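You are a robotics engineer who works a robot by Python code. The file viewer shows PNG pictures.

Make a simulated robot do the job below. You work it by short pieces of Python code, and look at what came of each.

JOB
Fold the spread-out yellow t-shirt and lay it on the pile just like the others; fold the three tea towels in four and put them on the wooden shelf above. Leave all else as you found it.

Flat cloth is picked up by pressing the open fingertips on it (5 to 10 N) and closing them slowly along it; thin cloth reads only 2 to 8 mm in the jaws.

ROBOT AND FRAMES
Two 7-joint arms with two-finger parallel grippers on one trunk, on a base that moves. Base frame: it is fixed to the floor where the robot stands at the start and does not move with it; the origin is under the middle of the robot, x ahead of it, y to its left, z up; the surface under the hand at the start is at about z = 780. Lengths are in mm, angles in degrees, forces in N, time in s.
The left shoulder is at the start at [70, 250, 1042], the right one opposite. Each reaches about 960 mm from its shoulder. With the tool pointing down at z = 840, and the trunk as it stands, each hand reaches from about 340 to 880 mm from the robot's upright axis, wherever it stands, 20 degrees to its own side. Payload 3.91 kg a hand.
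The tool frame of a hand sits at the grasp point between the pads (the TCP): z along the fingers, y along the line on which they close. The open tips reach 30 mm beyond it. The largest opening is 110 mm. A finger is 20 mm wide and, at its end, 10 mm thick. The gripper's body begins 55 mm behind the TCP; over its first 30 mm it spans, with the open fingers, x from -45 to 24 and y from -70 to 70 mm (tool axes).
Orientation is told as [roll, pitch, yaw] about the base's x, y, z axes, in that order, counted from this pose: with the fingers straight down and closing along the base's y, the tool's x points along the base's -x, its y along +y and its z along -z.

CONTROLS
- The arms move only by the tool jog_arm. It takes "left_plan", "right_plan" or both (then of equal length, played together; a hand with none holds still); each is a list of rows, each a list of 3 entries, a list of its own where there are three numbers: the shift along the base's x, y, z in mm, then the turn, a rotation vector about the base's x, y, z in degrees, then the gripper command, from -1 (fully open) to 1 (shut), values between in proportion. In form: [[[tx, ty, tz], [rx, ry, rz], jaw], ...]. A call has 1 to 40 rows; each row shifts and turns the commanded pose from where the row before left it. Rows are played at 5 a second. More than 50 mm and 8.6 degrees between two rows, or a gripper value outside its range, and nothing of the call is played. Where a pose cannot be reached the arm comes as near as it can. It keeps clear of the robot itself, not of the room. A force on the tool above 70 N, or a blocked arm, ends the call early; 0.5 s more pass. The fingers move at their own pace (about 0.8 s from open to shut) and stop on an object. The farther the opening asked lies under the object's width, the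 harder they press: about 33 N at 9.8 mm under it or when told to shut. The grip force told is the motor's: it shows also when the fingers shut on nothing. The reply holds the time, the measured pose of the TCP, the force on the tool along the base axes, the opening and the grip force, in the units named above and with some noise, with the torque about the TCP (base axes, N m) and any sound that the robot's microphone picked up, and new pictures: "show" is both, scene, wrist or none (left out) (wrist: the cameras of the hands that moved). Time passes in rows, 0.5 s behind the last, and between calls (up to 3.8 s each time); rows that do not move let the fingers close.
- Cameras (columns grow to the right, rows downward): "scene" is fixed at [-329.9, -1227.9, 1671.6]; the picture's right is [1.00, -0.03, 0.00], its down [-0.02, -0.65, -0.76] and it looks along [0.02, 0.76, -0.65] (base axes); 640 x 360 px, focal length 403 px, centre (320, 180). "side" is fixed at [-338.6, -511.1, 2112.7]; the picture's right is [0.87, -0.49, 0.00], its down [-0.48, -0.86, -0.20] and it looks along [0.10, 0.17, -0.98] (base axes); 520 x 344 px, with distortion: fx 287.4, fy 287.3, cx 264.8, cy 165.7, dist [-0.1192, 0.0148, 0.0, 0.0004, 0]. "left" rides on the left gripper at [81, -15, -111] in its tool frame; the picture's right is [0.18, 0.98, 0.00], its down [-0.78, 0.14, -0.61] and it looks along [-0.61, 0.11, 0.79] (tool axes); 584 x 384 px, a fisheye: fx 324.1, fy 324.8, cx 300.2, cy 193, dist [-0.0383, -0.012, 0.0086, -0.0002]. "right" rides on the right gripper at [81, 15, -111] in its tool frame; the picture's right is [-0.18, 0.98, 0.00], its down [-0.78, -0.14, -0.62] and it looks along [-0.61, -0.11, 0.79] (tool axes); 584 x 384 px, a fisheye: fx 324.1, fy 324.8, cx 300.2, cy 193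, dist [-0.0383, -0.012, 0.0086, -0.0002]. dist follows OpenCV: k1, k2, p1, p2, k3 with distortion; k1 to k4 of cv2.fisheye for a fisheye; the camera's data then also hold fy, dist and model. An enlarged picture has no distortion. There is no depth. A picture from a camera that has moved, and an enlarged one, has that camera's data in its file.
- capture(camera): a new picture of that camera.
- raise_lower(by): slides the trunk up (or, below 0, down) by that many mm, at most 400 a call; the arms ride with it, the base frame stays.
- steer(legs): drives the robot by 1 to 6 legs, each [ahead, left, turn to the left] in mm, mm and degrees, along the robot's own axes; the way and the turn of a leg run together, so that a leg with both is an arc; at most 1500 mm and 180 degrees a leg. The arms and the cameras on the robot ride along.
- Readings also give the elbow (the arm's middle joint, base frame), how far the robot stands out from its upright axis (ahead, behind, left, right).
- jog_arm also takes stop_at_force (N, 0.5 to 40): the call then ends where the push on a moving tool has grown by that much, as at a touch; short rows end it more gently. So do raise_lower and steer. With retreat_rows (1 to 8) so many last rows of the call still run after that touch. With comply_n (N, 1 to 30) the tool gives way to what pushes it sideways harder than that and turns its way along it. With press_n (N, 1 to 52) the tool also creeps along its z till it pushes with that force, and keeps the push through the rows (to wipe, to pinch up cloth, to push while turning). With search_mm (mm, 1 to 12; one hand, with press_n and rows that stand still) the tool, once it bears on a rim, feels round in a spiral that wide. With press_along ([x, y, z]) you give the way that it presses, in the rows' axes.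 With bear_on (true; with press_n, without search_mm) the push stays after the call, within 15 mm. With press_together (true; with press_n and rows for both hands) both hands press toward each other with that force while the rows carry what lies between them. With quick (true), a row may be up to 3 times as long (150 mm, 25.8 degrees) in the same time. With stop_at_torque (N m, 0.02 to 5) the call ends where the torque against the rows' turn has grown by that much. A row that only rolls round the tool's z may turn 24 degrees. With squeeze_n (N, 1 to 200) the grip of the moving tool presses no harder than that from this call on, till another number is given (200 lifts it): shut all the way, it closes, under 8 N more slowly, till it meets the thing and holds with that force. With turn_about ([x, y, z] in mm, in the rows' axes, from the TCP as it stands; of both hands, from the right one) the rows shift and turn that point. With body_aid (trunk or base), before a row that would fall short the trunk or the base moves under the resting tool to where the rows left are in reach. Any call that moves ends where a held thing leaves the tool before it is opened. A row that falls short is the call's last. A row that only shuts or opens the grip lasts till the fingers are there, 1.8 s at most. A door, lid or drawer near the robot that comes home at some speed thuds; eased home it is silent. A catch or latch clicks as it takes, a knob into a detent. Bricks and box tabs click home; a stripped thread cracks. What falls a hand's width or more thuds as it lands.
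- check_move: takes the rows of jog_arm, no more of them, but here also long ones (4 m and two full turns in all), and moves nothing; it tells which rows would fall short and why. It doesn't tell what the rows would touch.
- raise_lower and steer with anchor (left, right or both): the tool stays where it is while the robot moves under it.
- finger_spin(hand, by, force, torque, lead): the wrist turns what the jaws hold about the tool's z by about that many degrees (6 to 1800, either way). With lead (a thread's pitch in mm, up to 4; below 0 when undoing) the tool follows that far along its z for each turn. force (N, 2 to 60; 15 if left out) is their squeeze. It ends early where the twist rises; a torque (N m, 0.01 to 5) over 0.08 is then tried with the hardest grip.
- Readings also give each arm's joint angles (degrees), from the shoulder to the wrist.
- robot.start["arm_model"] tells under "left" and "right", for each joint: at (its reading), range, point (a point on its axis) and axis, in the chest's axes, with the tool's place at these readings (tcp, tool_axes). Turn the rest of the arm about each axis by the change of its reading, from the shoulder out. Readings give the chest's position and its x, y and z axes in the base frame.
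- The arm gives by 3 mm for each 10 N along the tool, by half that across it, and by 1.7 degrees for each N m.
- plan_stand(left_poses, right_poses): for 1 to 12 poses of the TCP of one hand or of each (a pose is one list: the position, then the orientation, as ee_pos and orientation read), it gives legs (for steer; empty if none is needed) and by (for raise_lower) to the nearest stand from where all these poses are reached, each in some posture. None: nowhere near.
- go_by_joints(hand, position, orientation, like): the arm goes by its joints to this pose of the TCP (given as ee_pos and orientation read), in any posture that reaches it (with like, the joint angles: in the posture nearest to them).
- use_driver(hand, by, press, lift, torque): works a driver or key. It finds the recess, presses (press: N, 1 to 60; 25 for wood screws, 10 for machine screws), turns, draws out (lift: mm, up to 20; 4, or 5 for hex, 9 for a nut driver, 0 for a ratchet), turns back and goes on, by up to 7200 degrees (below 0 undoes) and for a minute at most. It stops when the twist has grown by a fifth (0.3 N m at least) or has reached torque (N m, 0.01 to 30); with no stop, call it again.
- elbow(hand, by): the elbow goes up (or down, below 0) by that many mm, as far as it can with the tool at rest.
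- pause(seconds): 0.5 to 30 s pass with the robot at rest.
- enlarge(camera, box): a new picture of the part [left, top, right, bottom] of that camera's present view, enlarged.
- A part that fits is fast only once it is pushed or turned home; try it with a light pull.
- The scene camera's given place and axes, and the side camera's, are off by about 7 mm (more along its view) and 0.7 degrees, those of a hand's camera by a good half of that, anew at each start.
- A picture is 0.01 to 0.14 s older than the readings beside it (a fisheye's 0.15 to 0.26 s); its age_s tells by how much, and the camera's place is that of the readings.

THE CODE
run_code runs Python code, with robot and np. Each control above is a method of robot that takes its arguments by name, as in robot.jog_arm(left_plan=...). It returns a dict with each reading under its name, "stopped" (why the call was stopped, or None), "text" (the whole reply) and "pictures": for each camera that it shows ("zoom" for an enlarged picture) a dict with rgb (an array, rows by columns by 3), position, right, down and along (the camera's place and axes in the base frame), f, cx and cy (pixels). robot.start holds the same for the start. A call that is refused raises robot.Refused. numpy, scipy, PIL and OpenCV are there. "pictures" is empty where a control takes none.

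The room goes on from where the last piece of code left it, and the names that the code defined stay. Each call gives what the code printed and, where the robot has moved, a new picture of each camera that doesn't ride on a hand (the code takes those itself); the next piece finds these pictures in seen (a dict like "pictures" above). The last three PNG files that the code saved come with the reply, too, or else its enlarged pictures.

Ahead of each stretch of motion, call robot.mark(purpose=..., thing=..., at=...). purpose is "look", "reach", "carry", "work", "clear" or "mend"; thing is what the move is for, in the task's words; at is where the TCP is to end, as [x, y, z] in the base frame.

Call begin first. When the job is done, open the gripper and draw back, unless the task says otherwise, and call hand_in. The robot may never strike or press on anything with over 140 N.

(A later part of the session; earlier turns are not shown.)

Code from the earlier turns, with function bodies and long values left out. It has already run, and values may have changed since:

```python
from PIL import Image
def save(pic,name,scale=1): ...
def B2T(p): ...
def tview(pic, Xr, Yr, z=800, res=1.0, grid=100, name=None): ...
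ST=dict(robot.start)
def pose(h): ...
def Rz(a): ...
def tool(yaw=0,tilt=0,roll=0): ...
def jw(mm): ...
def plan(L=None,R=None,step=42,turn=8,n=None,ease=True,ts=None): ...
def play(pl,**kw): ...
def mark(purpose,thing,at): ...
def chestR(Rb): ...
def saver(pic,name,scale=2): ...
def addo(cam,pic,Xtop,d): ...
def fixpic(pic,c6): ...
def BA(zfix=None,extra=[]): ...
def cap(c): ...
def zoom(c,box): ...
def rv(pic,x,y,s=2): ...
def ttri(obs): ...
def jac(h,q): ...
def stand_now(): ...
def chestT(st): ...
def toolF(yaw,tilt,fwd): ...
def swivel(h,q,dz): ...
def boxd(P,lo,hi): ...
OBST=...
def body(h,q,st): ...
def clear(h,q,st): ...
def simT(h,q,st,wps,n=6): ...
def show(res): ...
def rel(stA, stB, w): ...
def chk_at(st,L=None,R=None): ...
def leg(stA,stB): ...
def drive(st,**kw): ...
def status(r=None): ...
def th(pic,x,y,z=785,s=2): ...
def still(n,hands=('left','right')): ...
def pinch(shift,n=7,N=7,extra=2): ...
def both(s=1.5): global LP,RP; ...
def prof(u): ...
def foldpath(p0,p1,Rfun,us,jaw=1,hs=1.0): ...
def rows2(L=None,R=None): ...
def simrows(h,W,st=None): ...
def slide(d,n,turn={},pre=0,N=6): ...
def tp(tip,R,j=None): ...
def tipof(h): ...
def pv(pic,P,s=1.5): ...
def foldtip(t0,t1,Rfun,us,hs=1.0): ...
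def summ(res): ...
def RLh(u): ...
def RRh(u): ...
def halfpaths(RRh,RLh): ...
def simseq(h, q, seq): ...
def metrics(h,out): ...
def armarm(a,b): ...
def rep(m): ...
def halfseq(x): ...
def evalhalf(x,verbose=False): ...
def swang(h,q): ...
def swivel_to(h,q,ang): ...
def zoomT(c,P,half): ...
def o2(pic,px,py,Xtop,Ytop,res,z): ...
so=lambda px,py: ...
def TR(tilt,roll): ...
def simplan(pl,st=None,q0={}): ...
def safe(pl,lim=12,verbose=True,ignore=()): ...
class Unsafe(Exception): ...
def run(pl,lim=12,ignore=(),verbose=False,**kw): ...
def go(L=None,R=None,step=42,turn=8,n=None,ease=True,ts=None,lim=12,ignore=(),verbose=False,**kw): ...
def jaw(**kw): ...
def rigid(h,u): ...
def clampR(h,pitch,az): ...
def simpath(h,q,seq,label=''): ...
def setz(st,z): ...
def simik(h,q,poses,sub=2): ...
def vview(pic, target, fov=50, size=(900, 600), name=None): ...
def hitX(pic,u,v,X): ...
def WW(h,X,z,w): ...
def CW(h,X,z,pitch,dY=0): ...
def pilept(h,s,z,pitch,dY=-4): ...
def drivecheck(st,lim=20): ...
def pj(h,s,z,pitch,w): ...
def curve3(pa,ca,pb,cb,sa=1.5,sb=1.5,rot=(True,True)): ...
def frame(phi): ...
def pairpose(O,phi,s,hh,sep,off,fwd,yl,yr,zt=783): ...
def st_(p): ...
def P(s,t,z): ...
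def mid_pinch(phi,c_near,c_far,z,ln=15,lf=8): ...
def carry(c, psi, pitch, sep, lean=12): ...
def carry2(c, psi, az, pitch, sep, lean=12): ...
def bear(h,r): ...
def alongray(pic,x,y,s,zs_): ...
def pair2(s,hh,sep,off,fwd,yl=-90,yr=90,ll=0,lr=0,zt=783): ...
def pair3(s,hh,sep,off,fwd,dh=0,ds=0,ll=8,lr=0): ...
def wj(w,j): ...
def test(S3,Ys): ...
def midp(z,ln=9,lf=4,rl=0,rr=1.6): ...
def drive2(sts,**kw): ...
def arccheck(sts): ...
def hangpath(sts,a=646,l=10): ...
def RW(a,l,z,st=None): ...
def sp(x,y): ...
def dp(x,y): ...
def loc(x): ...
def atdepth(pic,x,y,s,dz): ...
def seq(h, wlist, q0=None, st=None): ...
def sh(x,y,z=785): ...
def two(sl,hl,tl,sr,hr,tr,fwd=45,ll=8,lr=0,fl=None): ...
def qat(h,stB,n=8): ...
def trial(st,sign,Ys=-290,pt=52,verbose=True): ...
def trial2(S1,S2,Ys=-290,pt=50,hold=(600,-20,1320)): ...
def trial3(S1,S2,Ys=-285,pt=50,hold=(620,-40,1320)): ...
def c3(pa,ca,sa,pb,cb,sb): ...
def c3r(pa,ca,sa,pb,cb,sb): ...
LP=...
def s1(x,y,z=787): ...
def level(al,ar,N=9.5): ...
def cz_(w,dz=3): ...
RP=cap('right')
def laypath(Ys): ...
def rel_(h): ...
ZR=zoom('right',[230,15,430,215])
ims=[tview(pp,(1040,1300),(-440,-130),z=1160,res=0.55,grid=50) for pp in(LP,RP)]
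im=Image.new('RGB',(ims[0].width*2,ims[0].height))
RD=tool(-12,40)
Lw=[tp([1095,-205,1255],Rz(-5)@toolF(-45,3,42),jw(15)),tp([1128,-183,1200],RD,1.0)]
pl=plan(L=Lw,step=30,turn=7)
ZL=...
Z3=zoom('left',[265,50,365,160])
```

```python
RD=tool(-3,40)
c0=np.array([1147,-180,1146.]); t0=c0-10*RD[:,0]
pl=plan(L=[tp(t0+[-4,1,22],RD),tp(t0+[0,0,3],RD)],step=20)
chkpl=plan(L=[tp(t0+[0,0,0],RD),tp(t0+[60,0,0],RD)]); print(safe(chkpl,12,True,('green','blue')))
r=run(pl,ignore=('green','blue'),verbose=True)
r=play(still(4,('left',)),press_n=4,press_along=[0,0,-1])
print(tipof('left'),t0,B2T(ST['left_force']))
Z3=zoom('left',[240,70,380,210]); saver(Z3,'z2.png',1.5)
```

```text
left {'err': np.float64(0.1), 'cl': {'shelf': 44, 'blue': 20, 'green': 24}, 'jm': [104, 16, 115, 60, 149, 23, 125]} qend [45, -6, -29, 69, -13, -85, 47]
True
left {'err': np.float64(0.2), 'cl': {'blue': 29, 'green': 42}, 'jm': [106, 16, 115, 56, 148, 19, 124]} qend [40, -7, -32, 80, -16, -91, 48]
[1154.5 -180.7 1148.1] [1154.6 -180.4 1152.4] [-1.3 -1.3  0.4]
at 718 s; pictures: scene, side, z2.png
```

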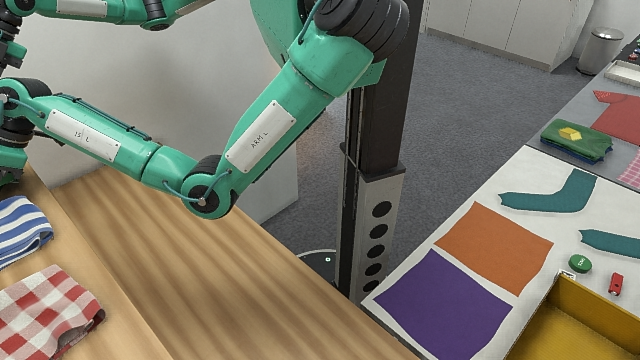

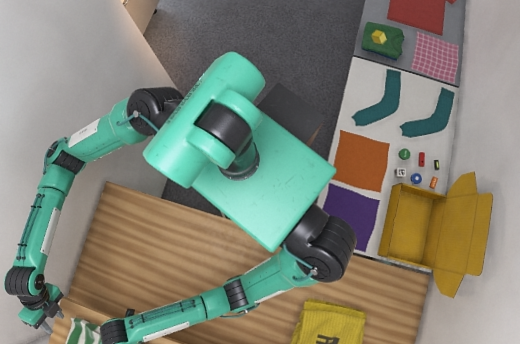

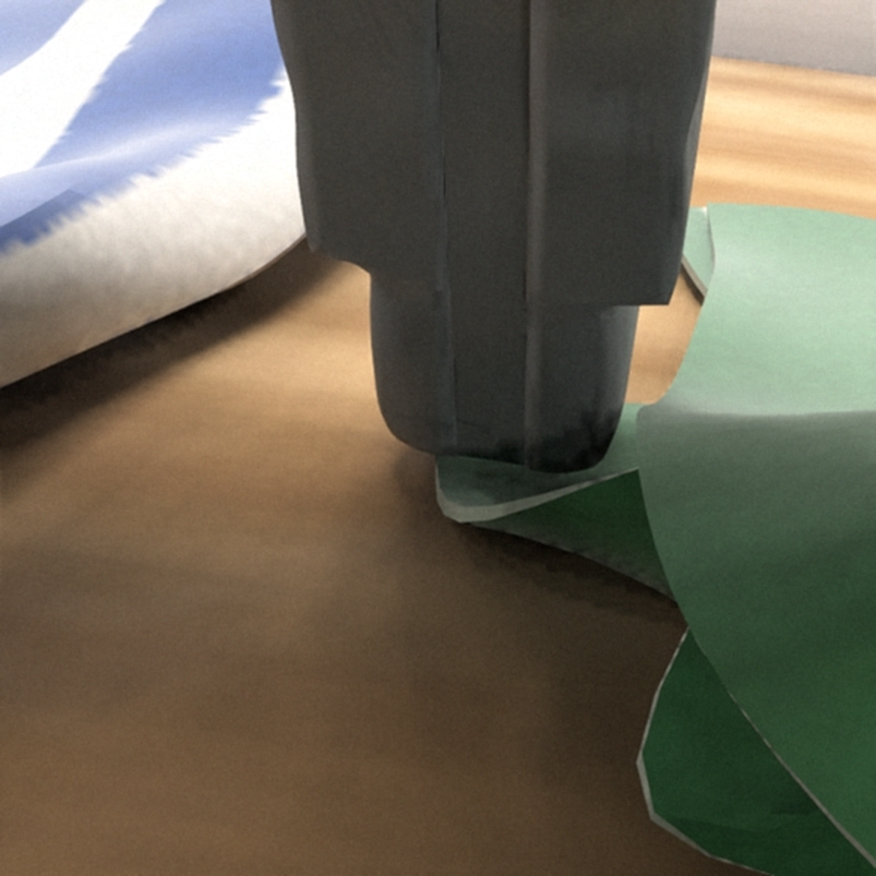

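```python
r=slide({'left':[56,-1,0]},10,pre=2,N=4.5)
print(tipof('left'),B2T(ST['left_force']),r['stopped'])
both()
Z3=zoom('left',[130,30,400,250]); saver(Z3,'z2.png',1.5)
```

```text
[1209.7 -182.5 1148.1] [-3.  -0.8  4.2] None
at 721 s; pictures: scene, side, l.png, r.png, z2.png
```

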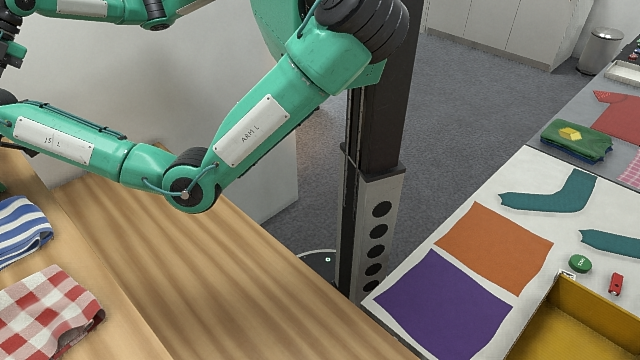

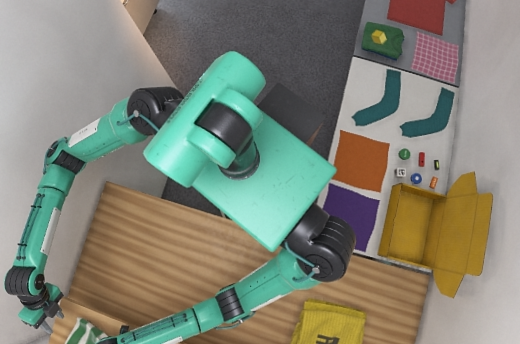

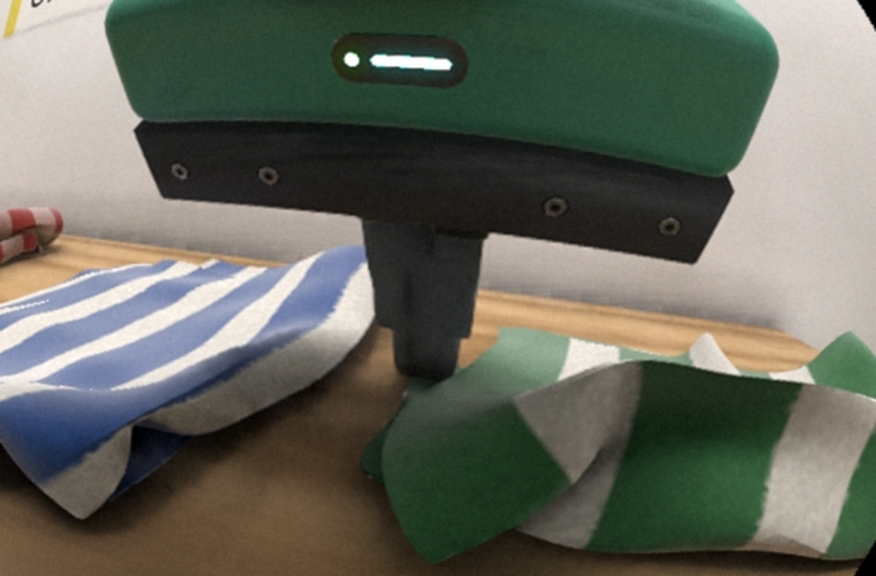

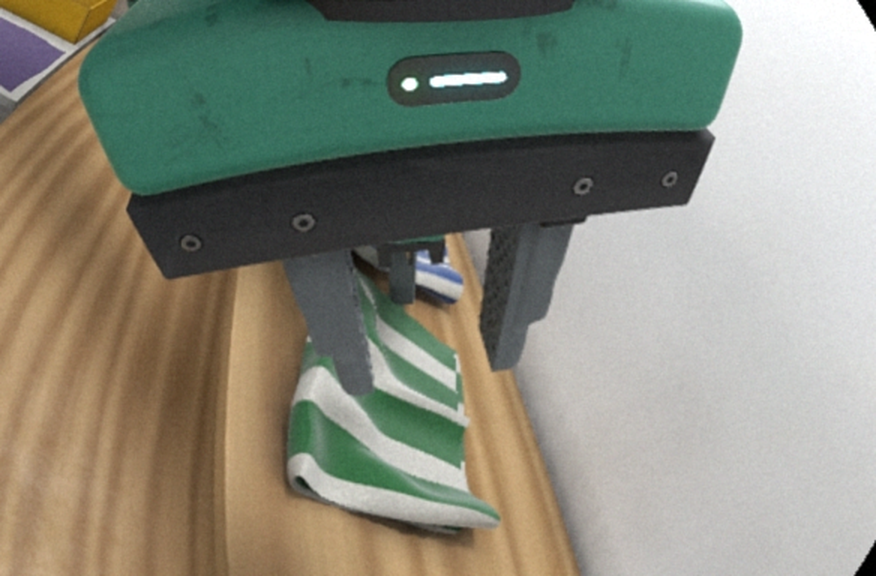

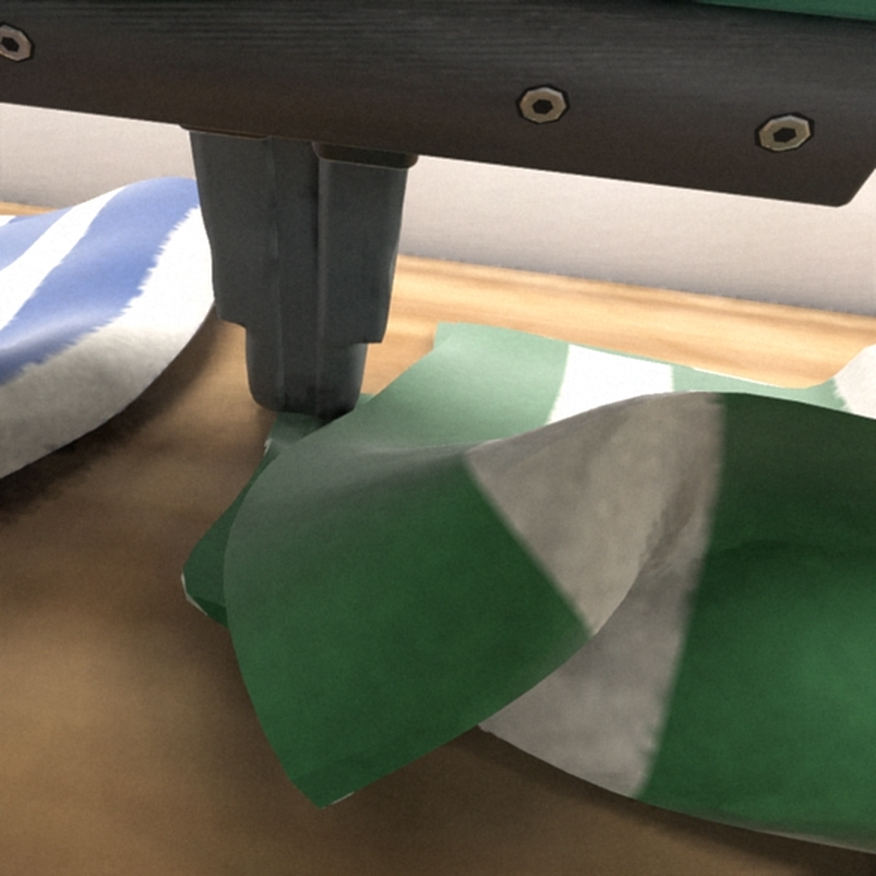

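```python
ZR=zoom('right',[230,15,430,215]); saver(ZR,'z2.png',1.6)
tview(ZR,(1040,1320),(-440,-130),z=1155,res=0.4,grid=50,name='t.png')
for nm,q,z in [('v0',(438,323),1149),('beak',(322,806),1150),('pleat',(183,578),1148),('fold w1',(640,795),1146),('ridge',(700,393),1172)]: print(nm,np.round(th(Z3,*q,z,1.5)))
```

```text
v0 [1245. -209. 1149.]
beak [1110. -191. 1150.]
pleat [1137. -175. 1148.]
fold w1 [1120. -218. 1146.]
ridge [1150. -228. 1172.]
at 721 s; pictures: z2.png, t.png
```

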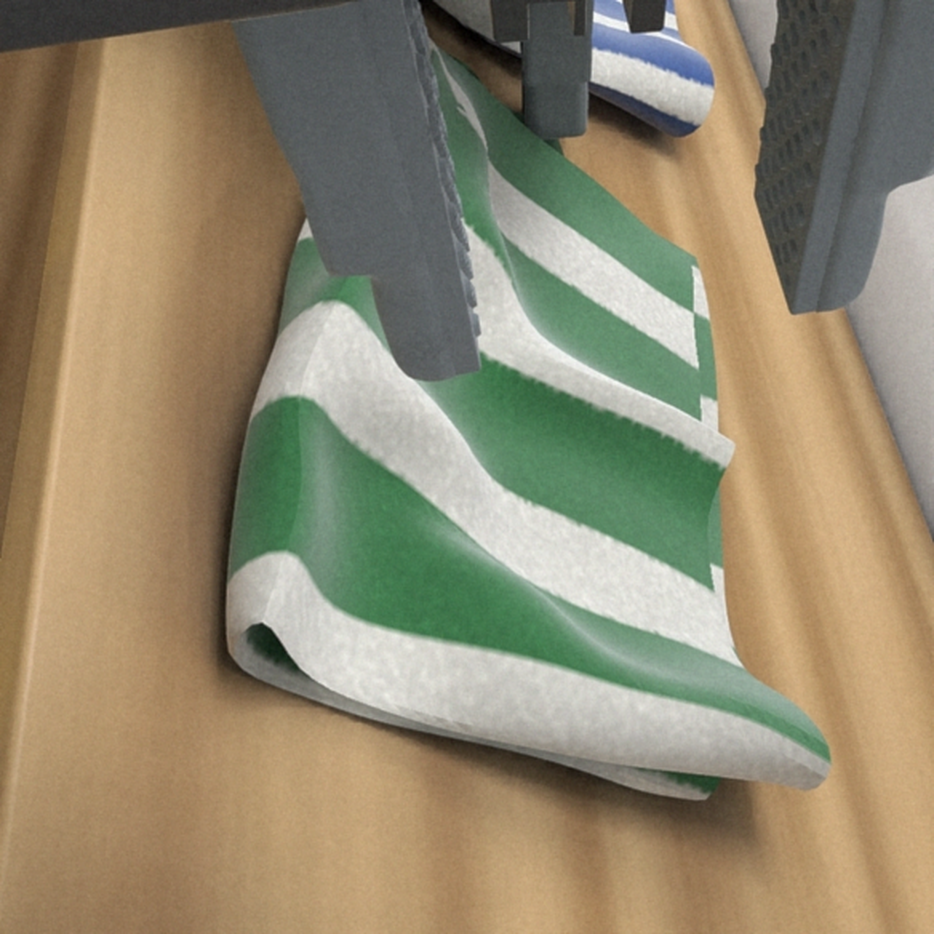

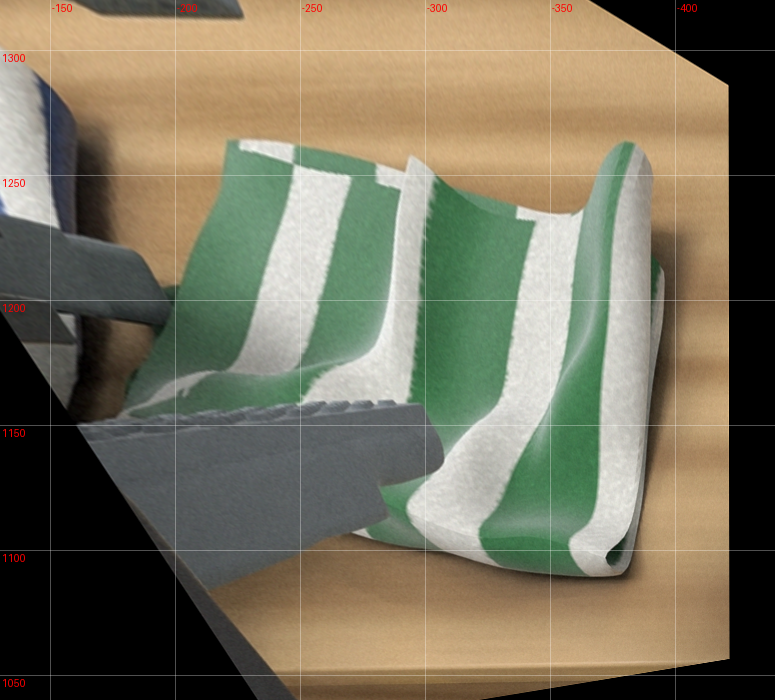

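```python
RPn=tool(40,38); cP=np.array([1176,-312,1150.]); tP=cP-10*RPn[:,0]
Rw=[tp(tP+[-28,-20,62],tool(48,38),jw(80)),tp(tP+[0,0,12],RPn,jw(80))]
pl=plan(R=Rw,step=28,turn=7); n=len(pl['right_plan']); pl2=dict(pl); pl2.update(still(n,('left',)))
print(n); ok=safe(pl2,12,True,('green','blue'))
if ok:
    mark('mend','green striped tea towel',Rw[-1][0])
    r=play(pl)
    r=play(still(5,('right',)),press_n=8,press_along=[0,0,-1],bear_on=True)
    status(r); print(tipof('right'),bear('right',r)); both()
```

```text
16
right {'err': np.float64(0.2), 'cl': {'green': 43}, 'jm': [108, 35, 101, 48, 94, 35, 101]} qend [60, 12, -41, 55, 65, -71, -40]
left {'err': np.float64(0.0), 'cl': {'shelf': 39, 'blue': 20, 'green': 22}, 'jm': [110, 16, 118, 68, 150, 31, 125]} qend [45, -7, -28, 70, -14, -84, 47]
arm-arm 37
stopped: None
t 726.2 stand [447.5, 71.7, -22.5, 1470.8]
left p [1190.5 -181.1 1171. ] z [0.65, -0.04, -0.76] y [0.05, 1.0, -0.0] w 0.0 gf 23.7 F [-1.2 -1.9  3.7] elb [854, 110, 1201] q [44, -7, -29, 70, -14, -84, 47]
right p [1168.7 -318.3 1178.4] z [0.48, 0.4, -0.78] y [-0.65, 0.76, -0.01] w 79.8 gf 0.1 F [-0.1 -0.1  7.8] elb [707, -385, 1281] q [59, 12, -41, 54, 65, -70, -42]
[1183.1 -306.3 1155. ] (-20.8, 6.8, array([-0.1, -0.1,  7.8]))
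at 726 s; pictures: scene, side, l.png, r.png
```

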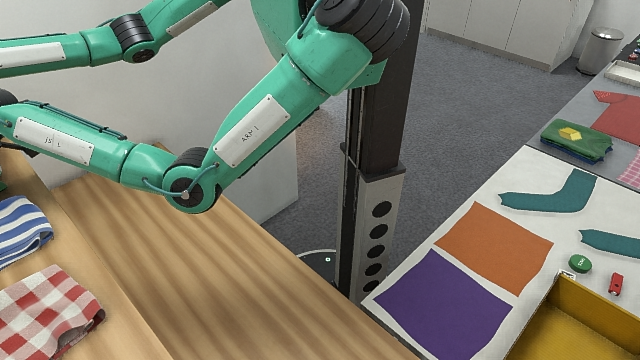

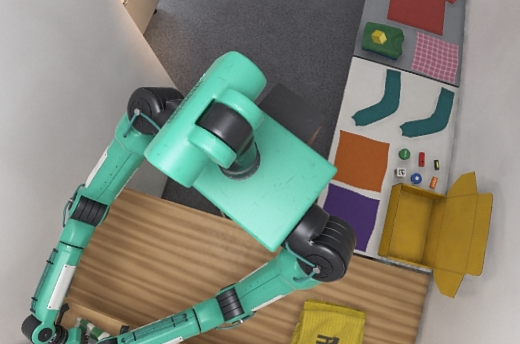

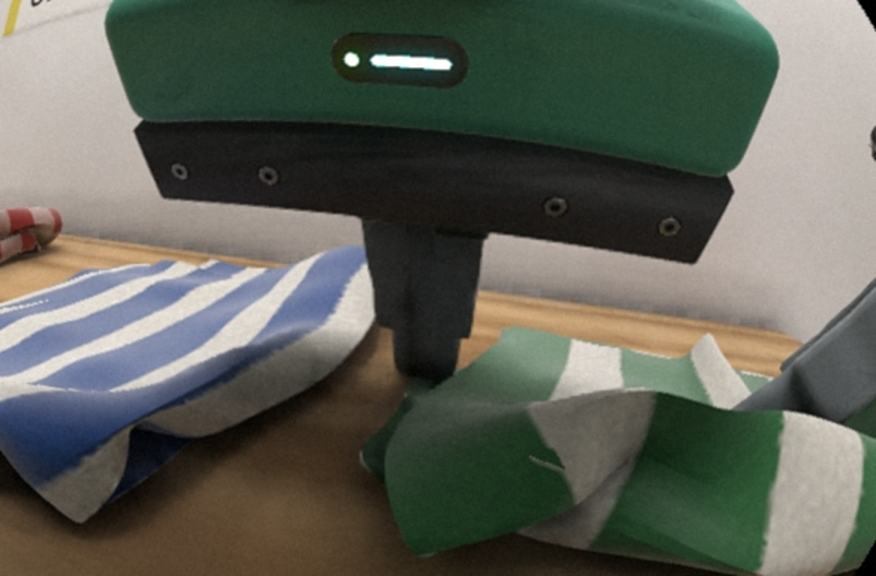

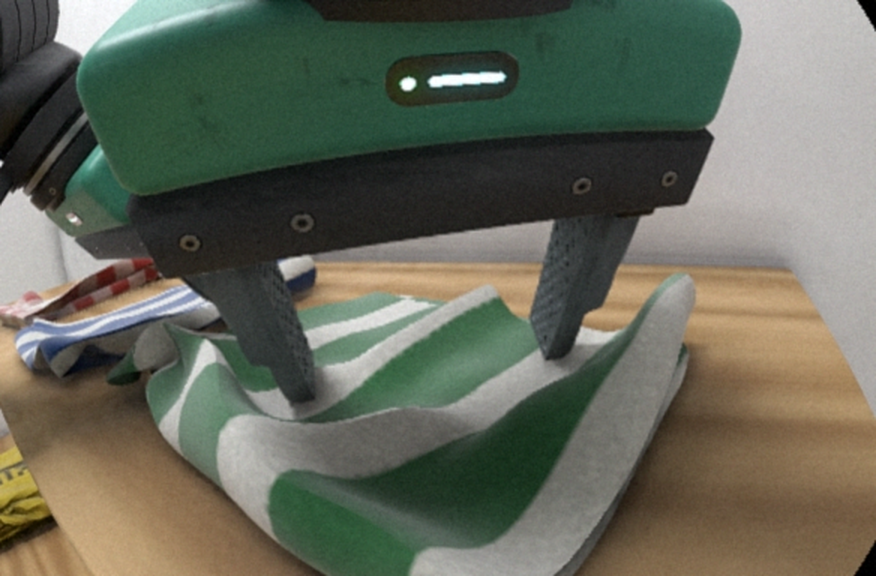

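```python
mark('mend','green striped tea towel',pose('left')[0]+[55,-12,0])
r=slide({'left':[29,-6,0]},6,pre=0,N=5)
print(tipof('left'),B2T(ST['left_force']),B2T(ST['right_force']),r['stopped'])
both()
Z3=zoom('left',[130,30,400,250]); saver(Z3,'z2.png',1.5)
```

```text
[1237.9 -188.6 1148.2] [-3.5 -0.5  5.7] [-0.2  0.2  8.2] None
at 728 s; pictures: scene, side, l.png, r.png, z2.png
```

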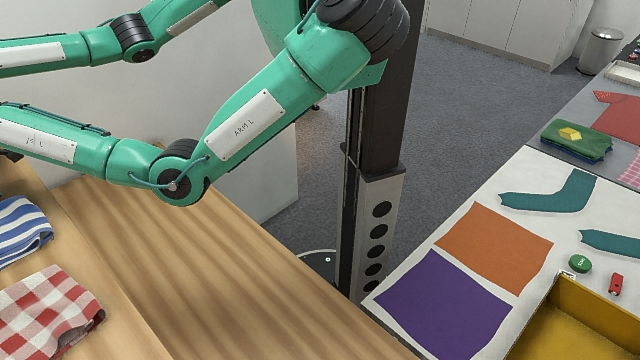

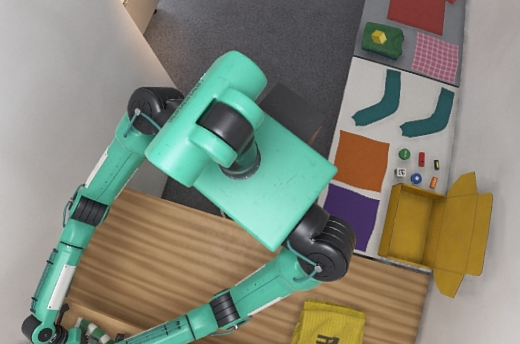

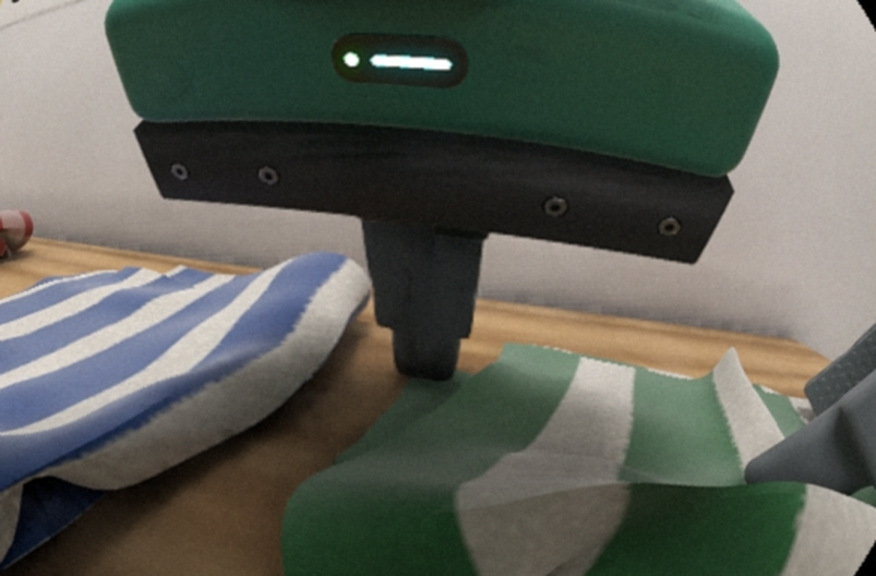

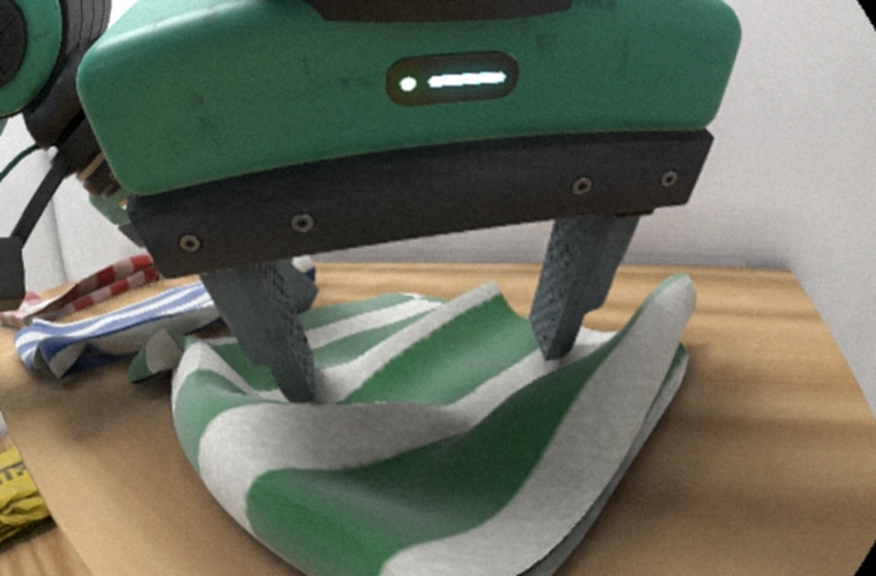

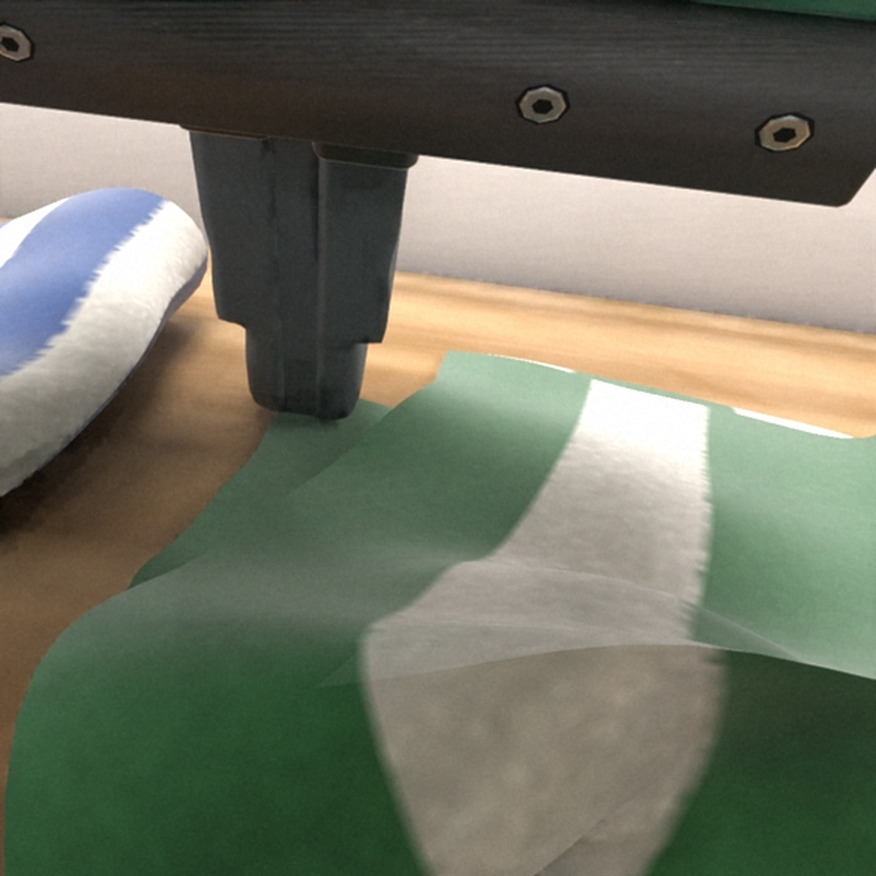

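```python
print('v0',np.round(th(Z3,446,351,1145,1.5)),'Bedge',np.round(th(Z3,388,408,1142,1.5)))
r=slide({'left':[22,-9,0]},5,pre=0,N=5)
print(tipof('left'),B2T(ST['left_force']),B2T(ST['right_force']),r['stopped'])
both()
Z3=zoom('left',[130,30,400,250]); saver(Z3,'z2.png',1.5)
```

```text
v0 [1267. -216. 1145.] Bedge [1237. -204. 1142.]
[1259.9 -197.2 1148.5] [-3.7 -1.1  3.6] [-0.6  0.7  8. ] None
at 729 s; pictures: scene, side, l.png, r.png, z2.png
```

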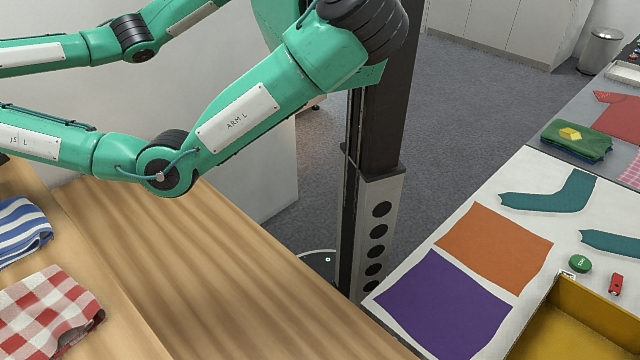

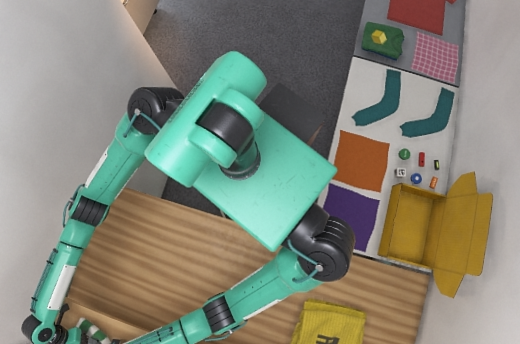

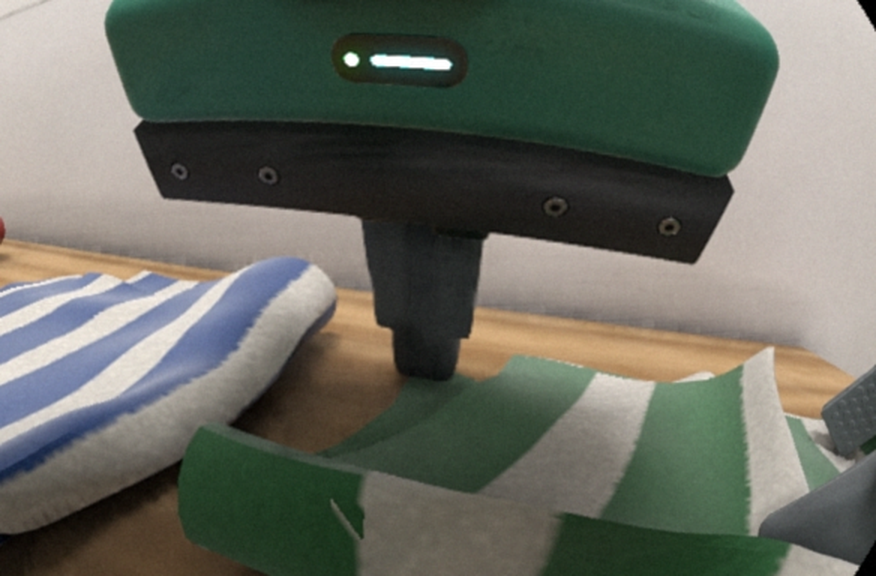

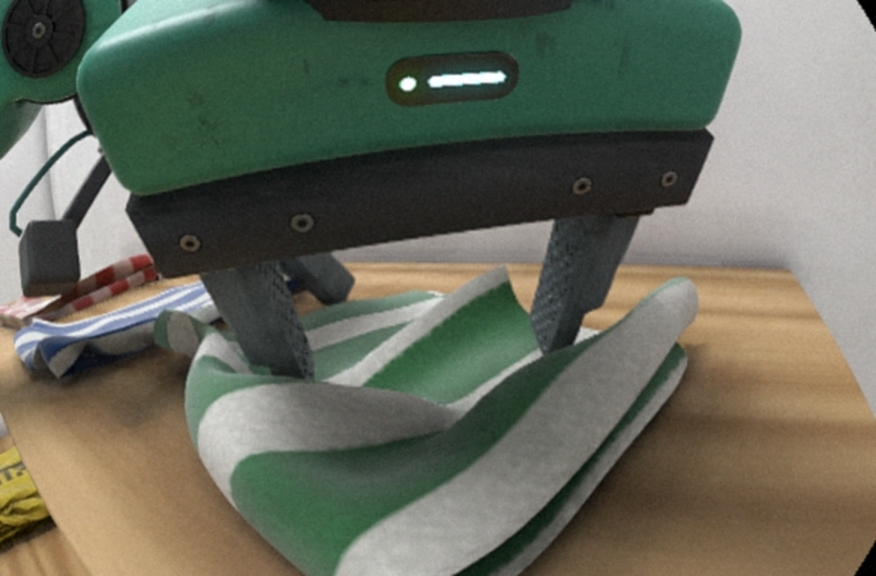

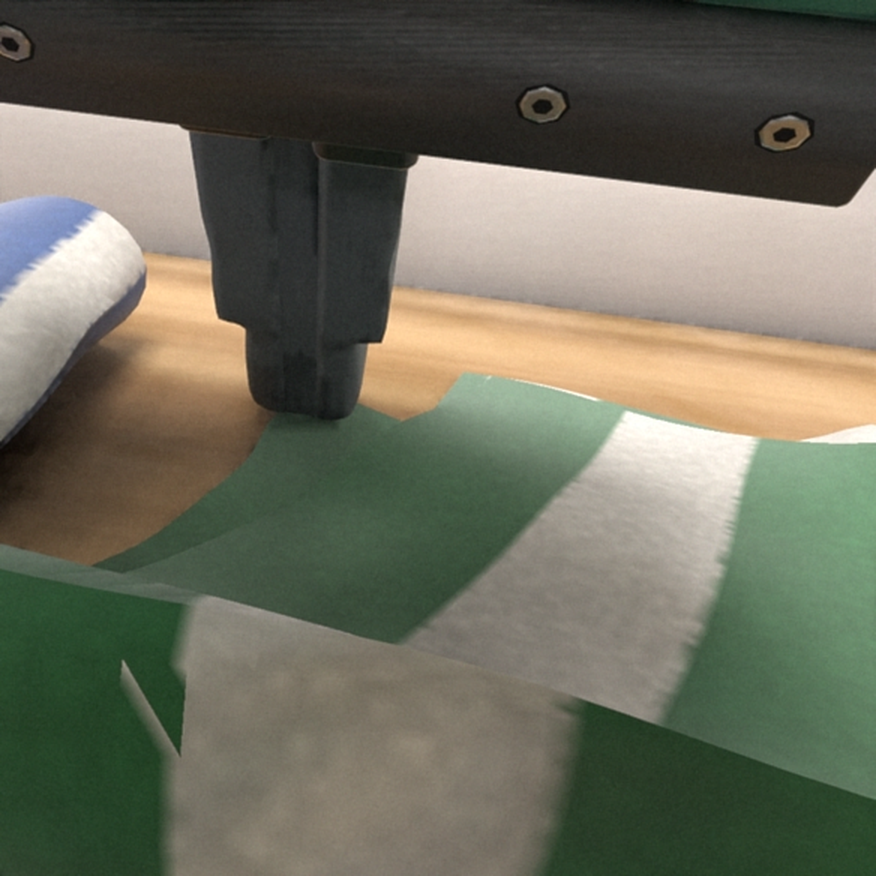

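```python
pL,RL_=pose('left'); pR,RR_=pose('right')
Lw=[(pL+[-4,2,22],RL_,1.0),(pL+[-35,12,70],RL_,jw(20)),tp([1165,-165,1275],tool(-8,40),jw(50))]
Rw=[(pR+[0,0,1],RR_,None),(pR+[-8,-8,40],RR_,None),tp([1135,-345,1268],tool(35,42),jw(70))]
mark('clear','green striped tea towel',Lw[-1][0])
r=go(L=Lw,R=Rw,n=11,ts=[0.28,0.6,1.0],ease=False,verbose=True,ignore=('green','blue')); status(r); both()
ZL=zoom('left',[100,0,330,200]); saver(ZL,'z.png',1.6)
```

```text
left {'err': np.float64(0.2), 'cl': {'shelf': 44, 'blue': 24, 'green': 17}, 'jm': [114, 15, 120, 53, 151, 14, 125]} qend [48, -6, -27, 87, -10, -101, 38]
right {'err': np.float64(0.3), 'cl': {'green': 27}, 'jm': [110, 35, 106, 52, 98, 37, 130]} qend [59, 21, -36, 73, 66, -78, -28]
arm-arm 49
stopped: None
t 732.3 stand [447.5, 71.7, -22.5, 1470.6]
left p [1148.  -162.4 1294.2] z [0.64, -0.08, -0.77] y [0.13, 0.99, 0.0] w 50.4 gf 0.0 F [-1.  -0.7 -1.5] elb [866, 105, 1216] q [47, -7, -27, 87, -11, -102, 37]
right p [1118.3 -357.1 1285.3] z [0.54, 0.38, -0.75] y [-0.57, 0.82, 0.01] w 69.1 gf 0.0 F [ 0.8  0.4 -0.7] elb [669, -439, 1289] q [59, 21, -36, 73, 66, -78, -28]
at 732 s; pictures: scene, side, l.png, r.png, z.png
```

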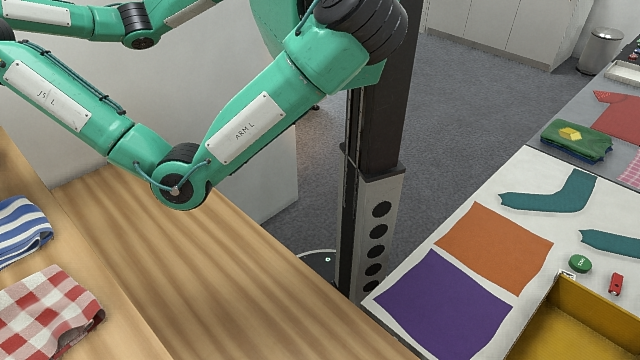

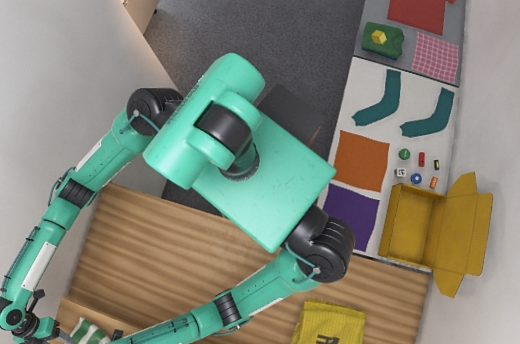

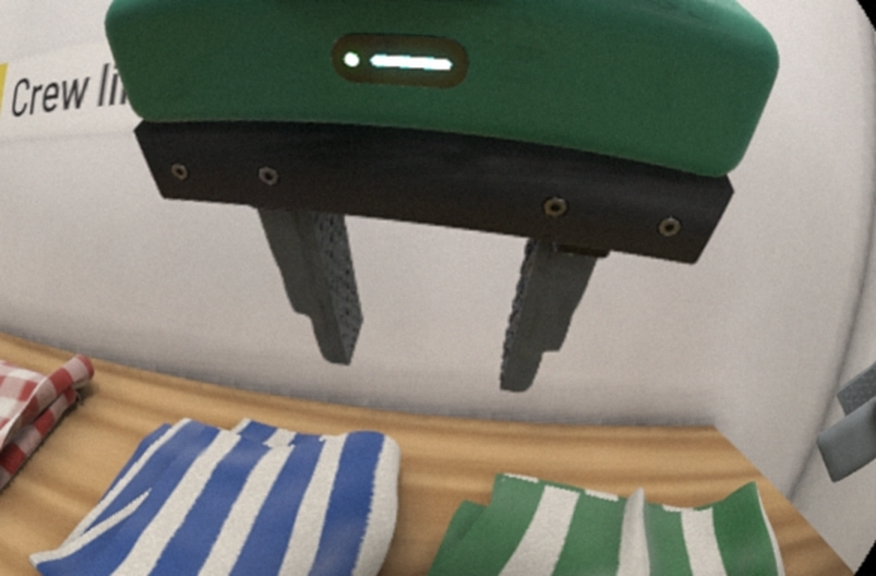

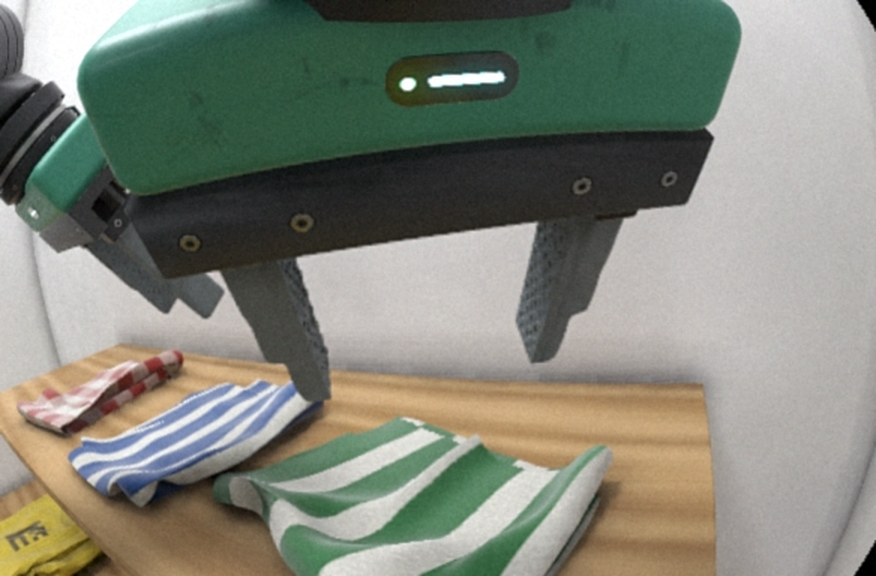

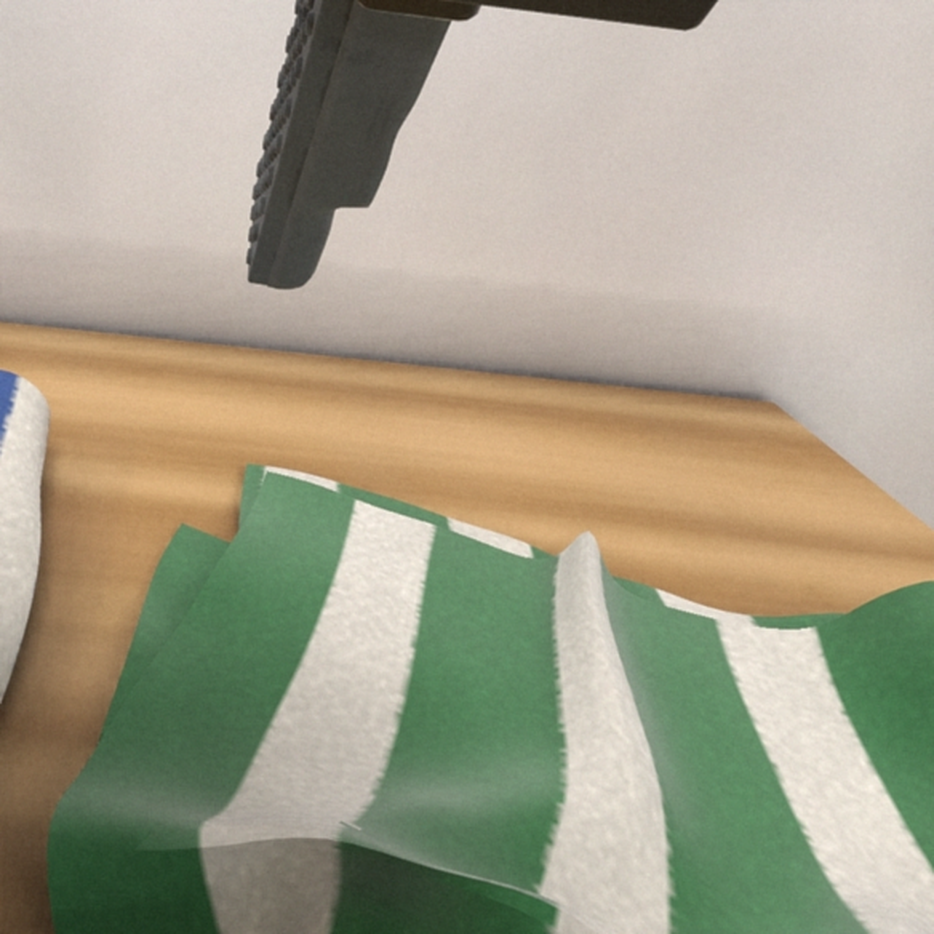

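```python
for nm,q,z in [('B',(182,523),1143),('A',(247,464),1145),('v0',(266,471),1147)]: print(nm,np.round(th(ZL,*q,z,1.6)))
ZB=zoom('left',[300,0,584,160]); saver(ZB,'z.png',1.8)
ZR=zoom('right',[350,20,580,190]); saver(ZR,'z2.png',1.8)
ims=[tview(pp,(1040,1380),(-440,100),z=1155,res=0.6,grid=50) for pp in(LP,RP)]
im=Image.new('RGB',(ims[0].width,ims[0].height*2)); im.paste(ims[0],(0,0)); im.paste(ims[1],(0,ims[0].height)); im.save('t.png')
```

```text
B [1254. -201. 1143.]
A [1283. -224. 1145.]
v0 [1277. -229. 1147.]
at 732 s; pictures: z.png, z2.png, t.png
```

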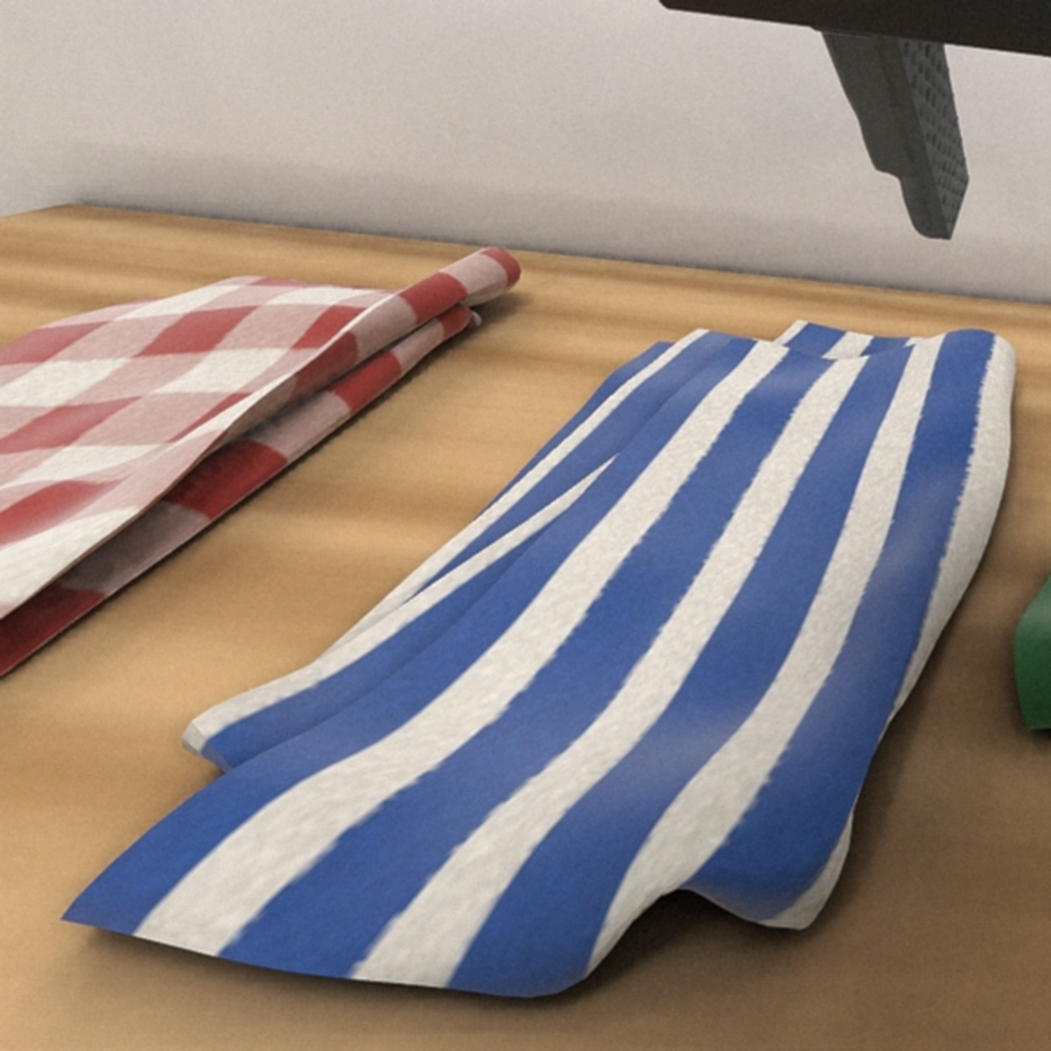

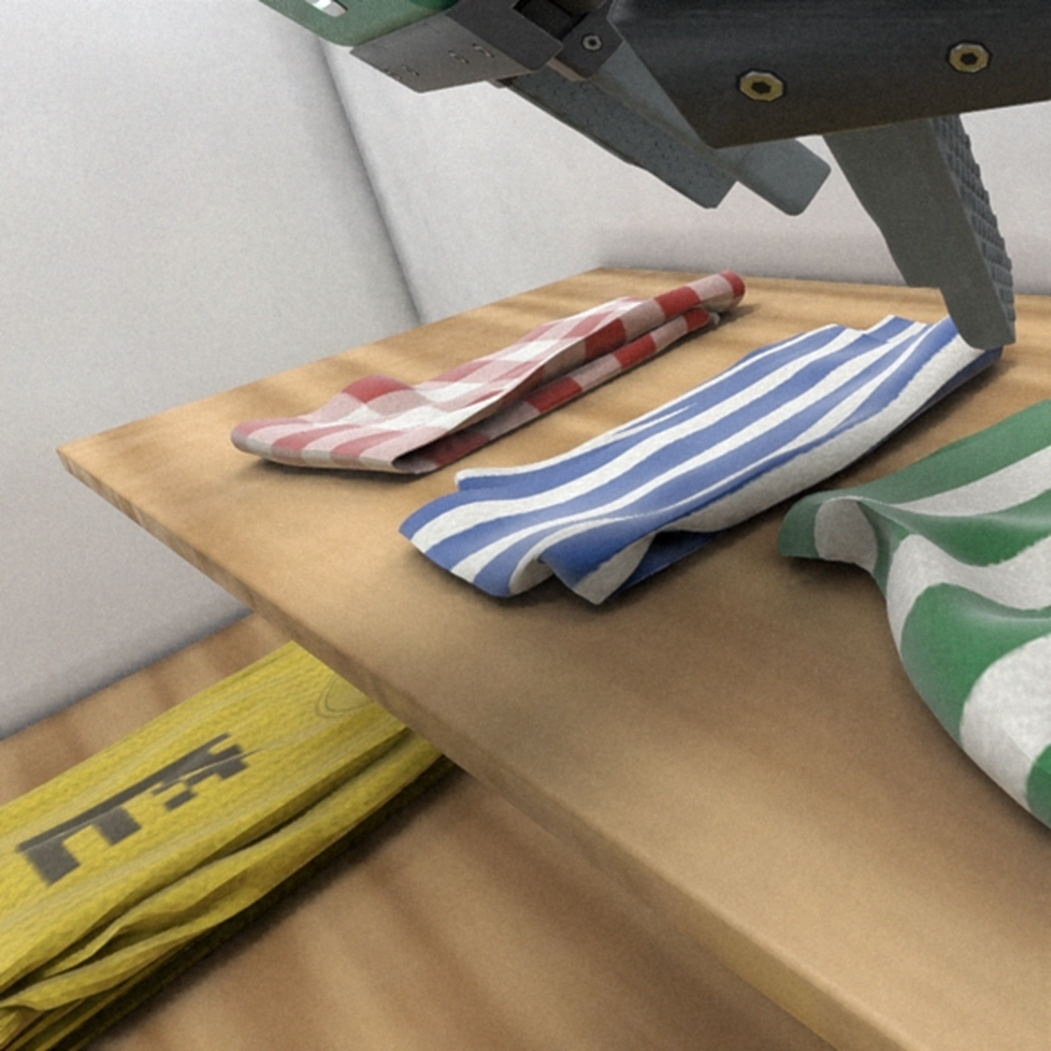

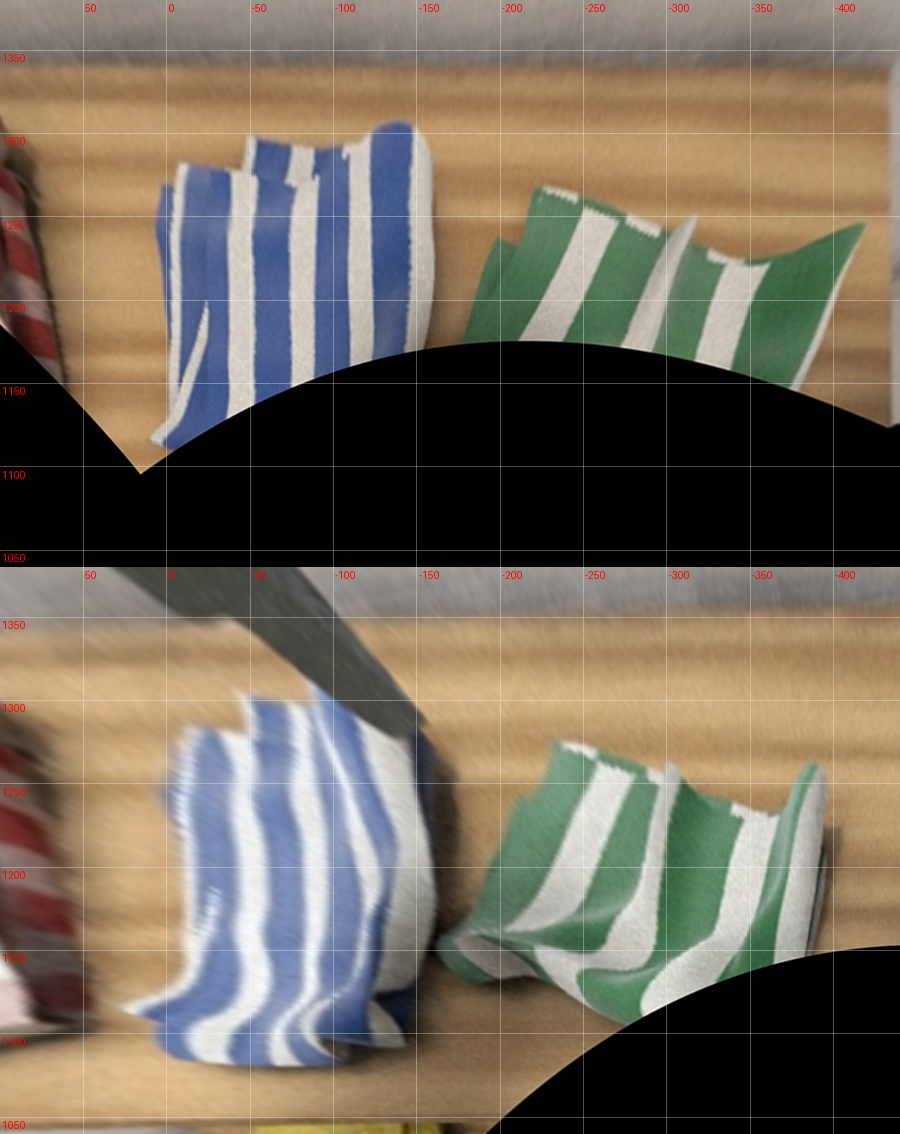

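```python
ZB2=zoom('left',[385,45,505,130]); saver(ZB2,'z.png',1.9)
im=tview(ZB2,(1180,1350),(-170,40),z=1146,res=0.2,grid=20,name='t.png')
Z2=zoom('scene',[0,185,80,275]); save(Z2,'s.png',2.0)
```

```text
at 732 s; pictures: z.png, t.png, s.png
```

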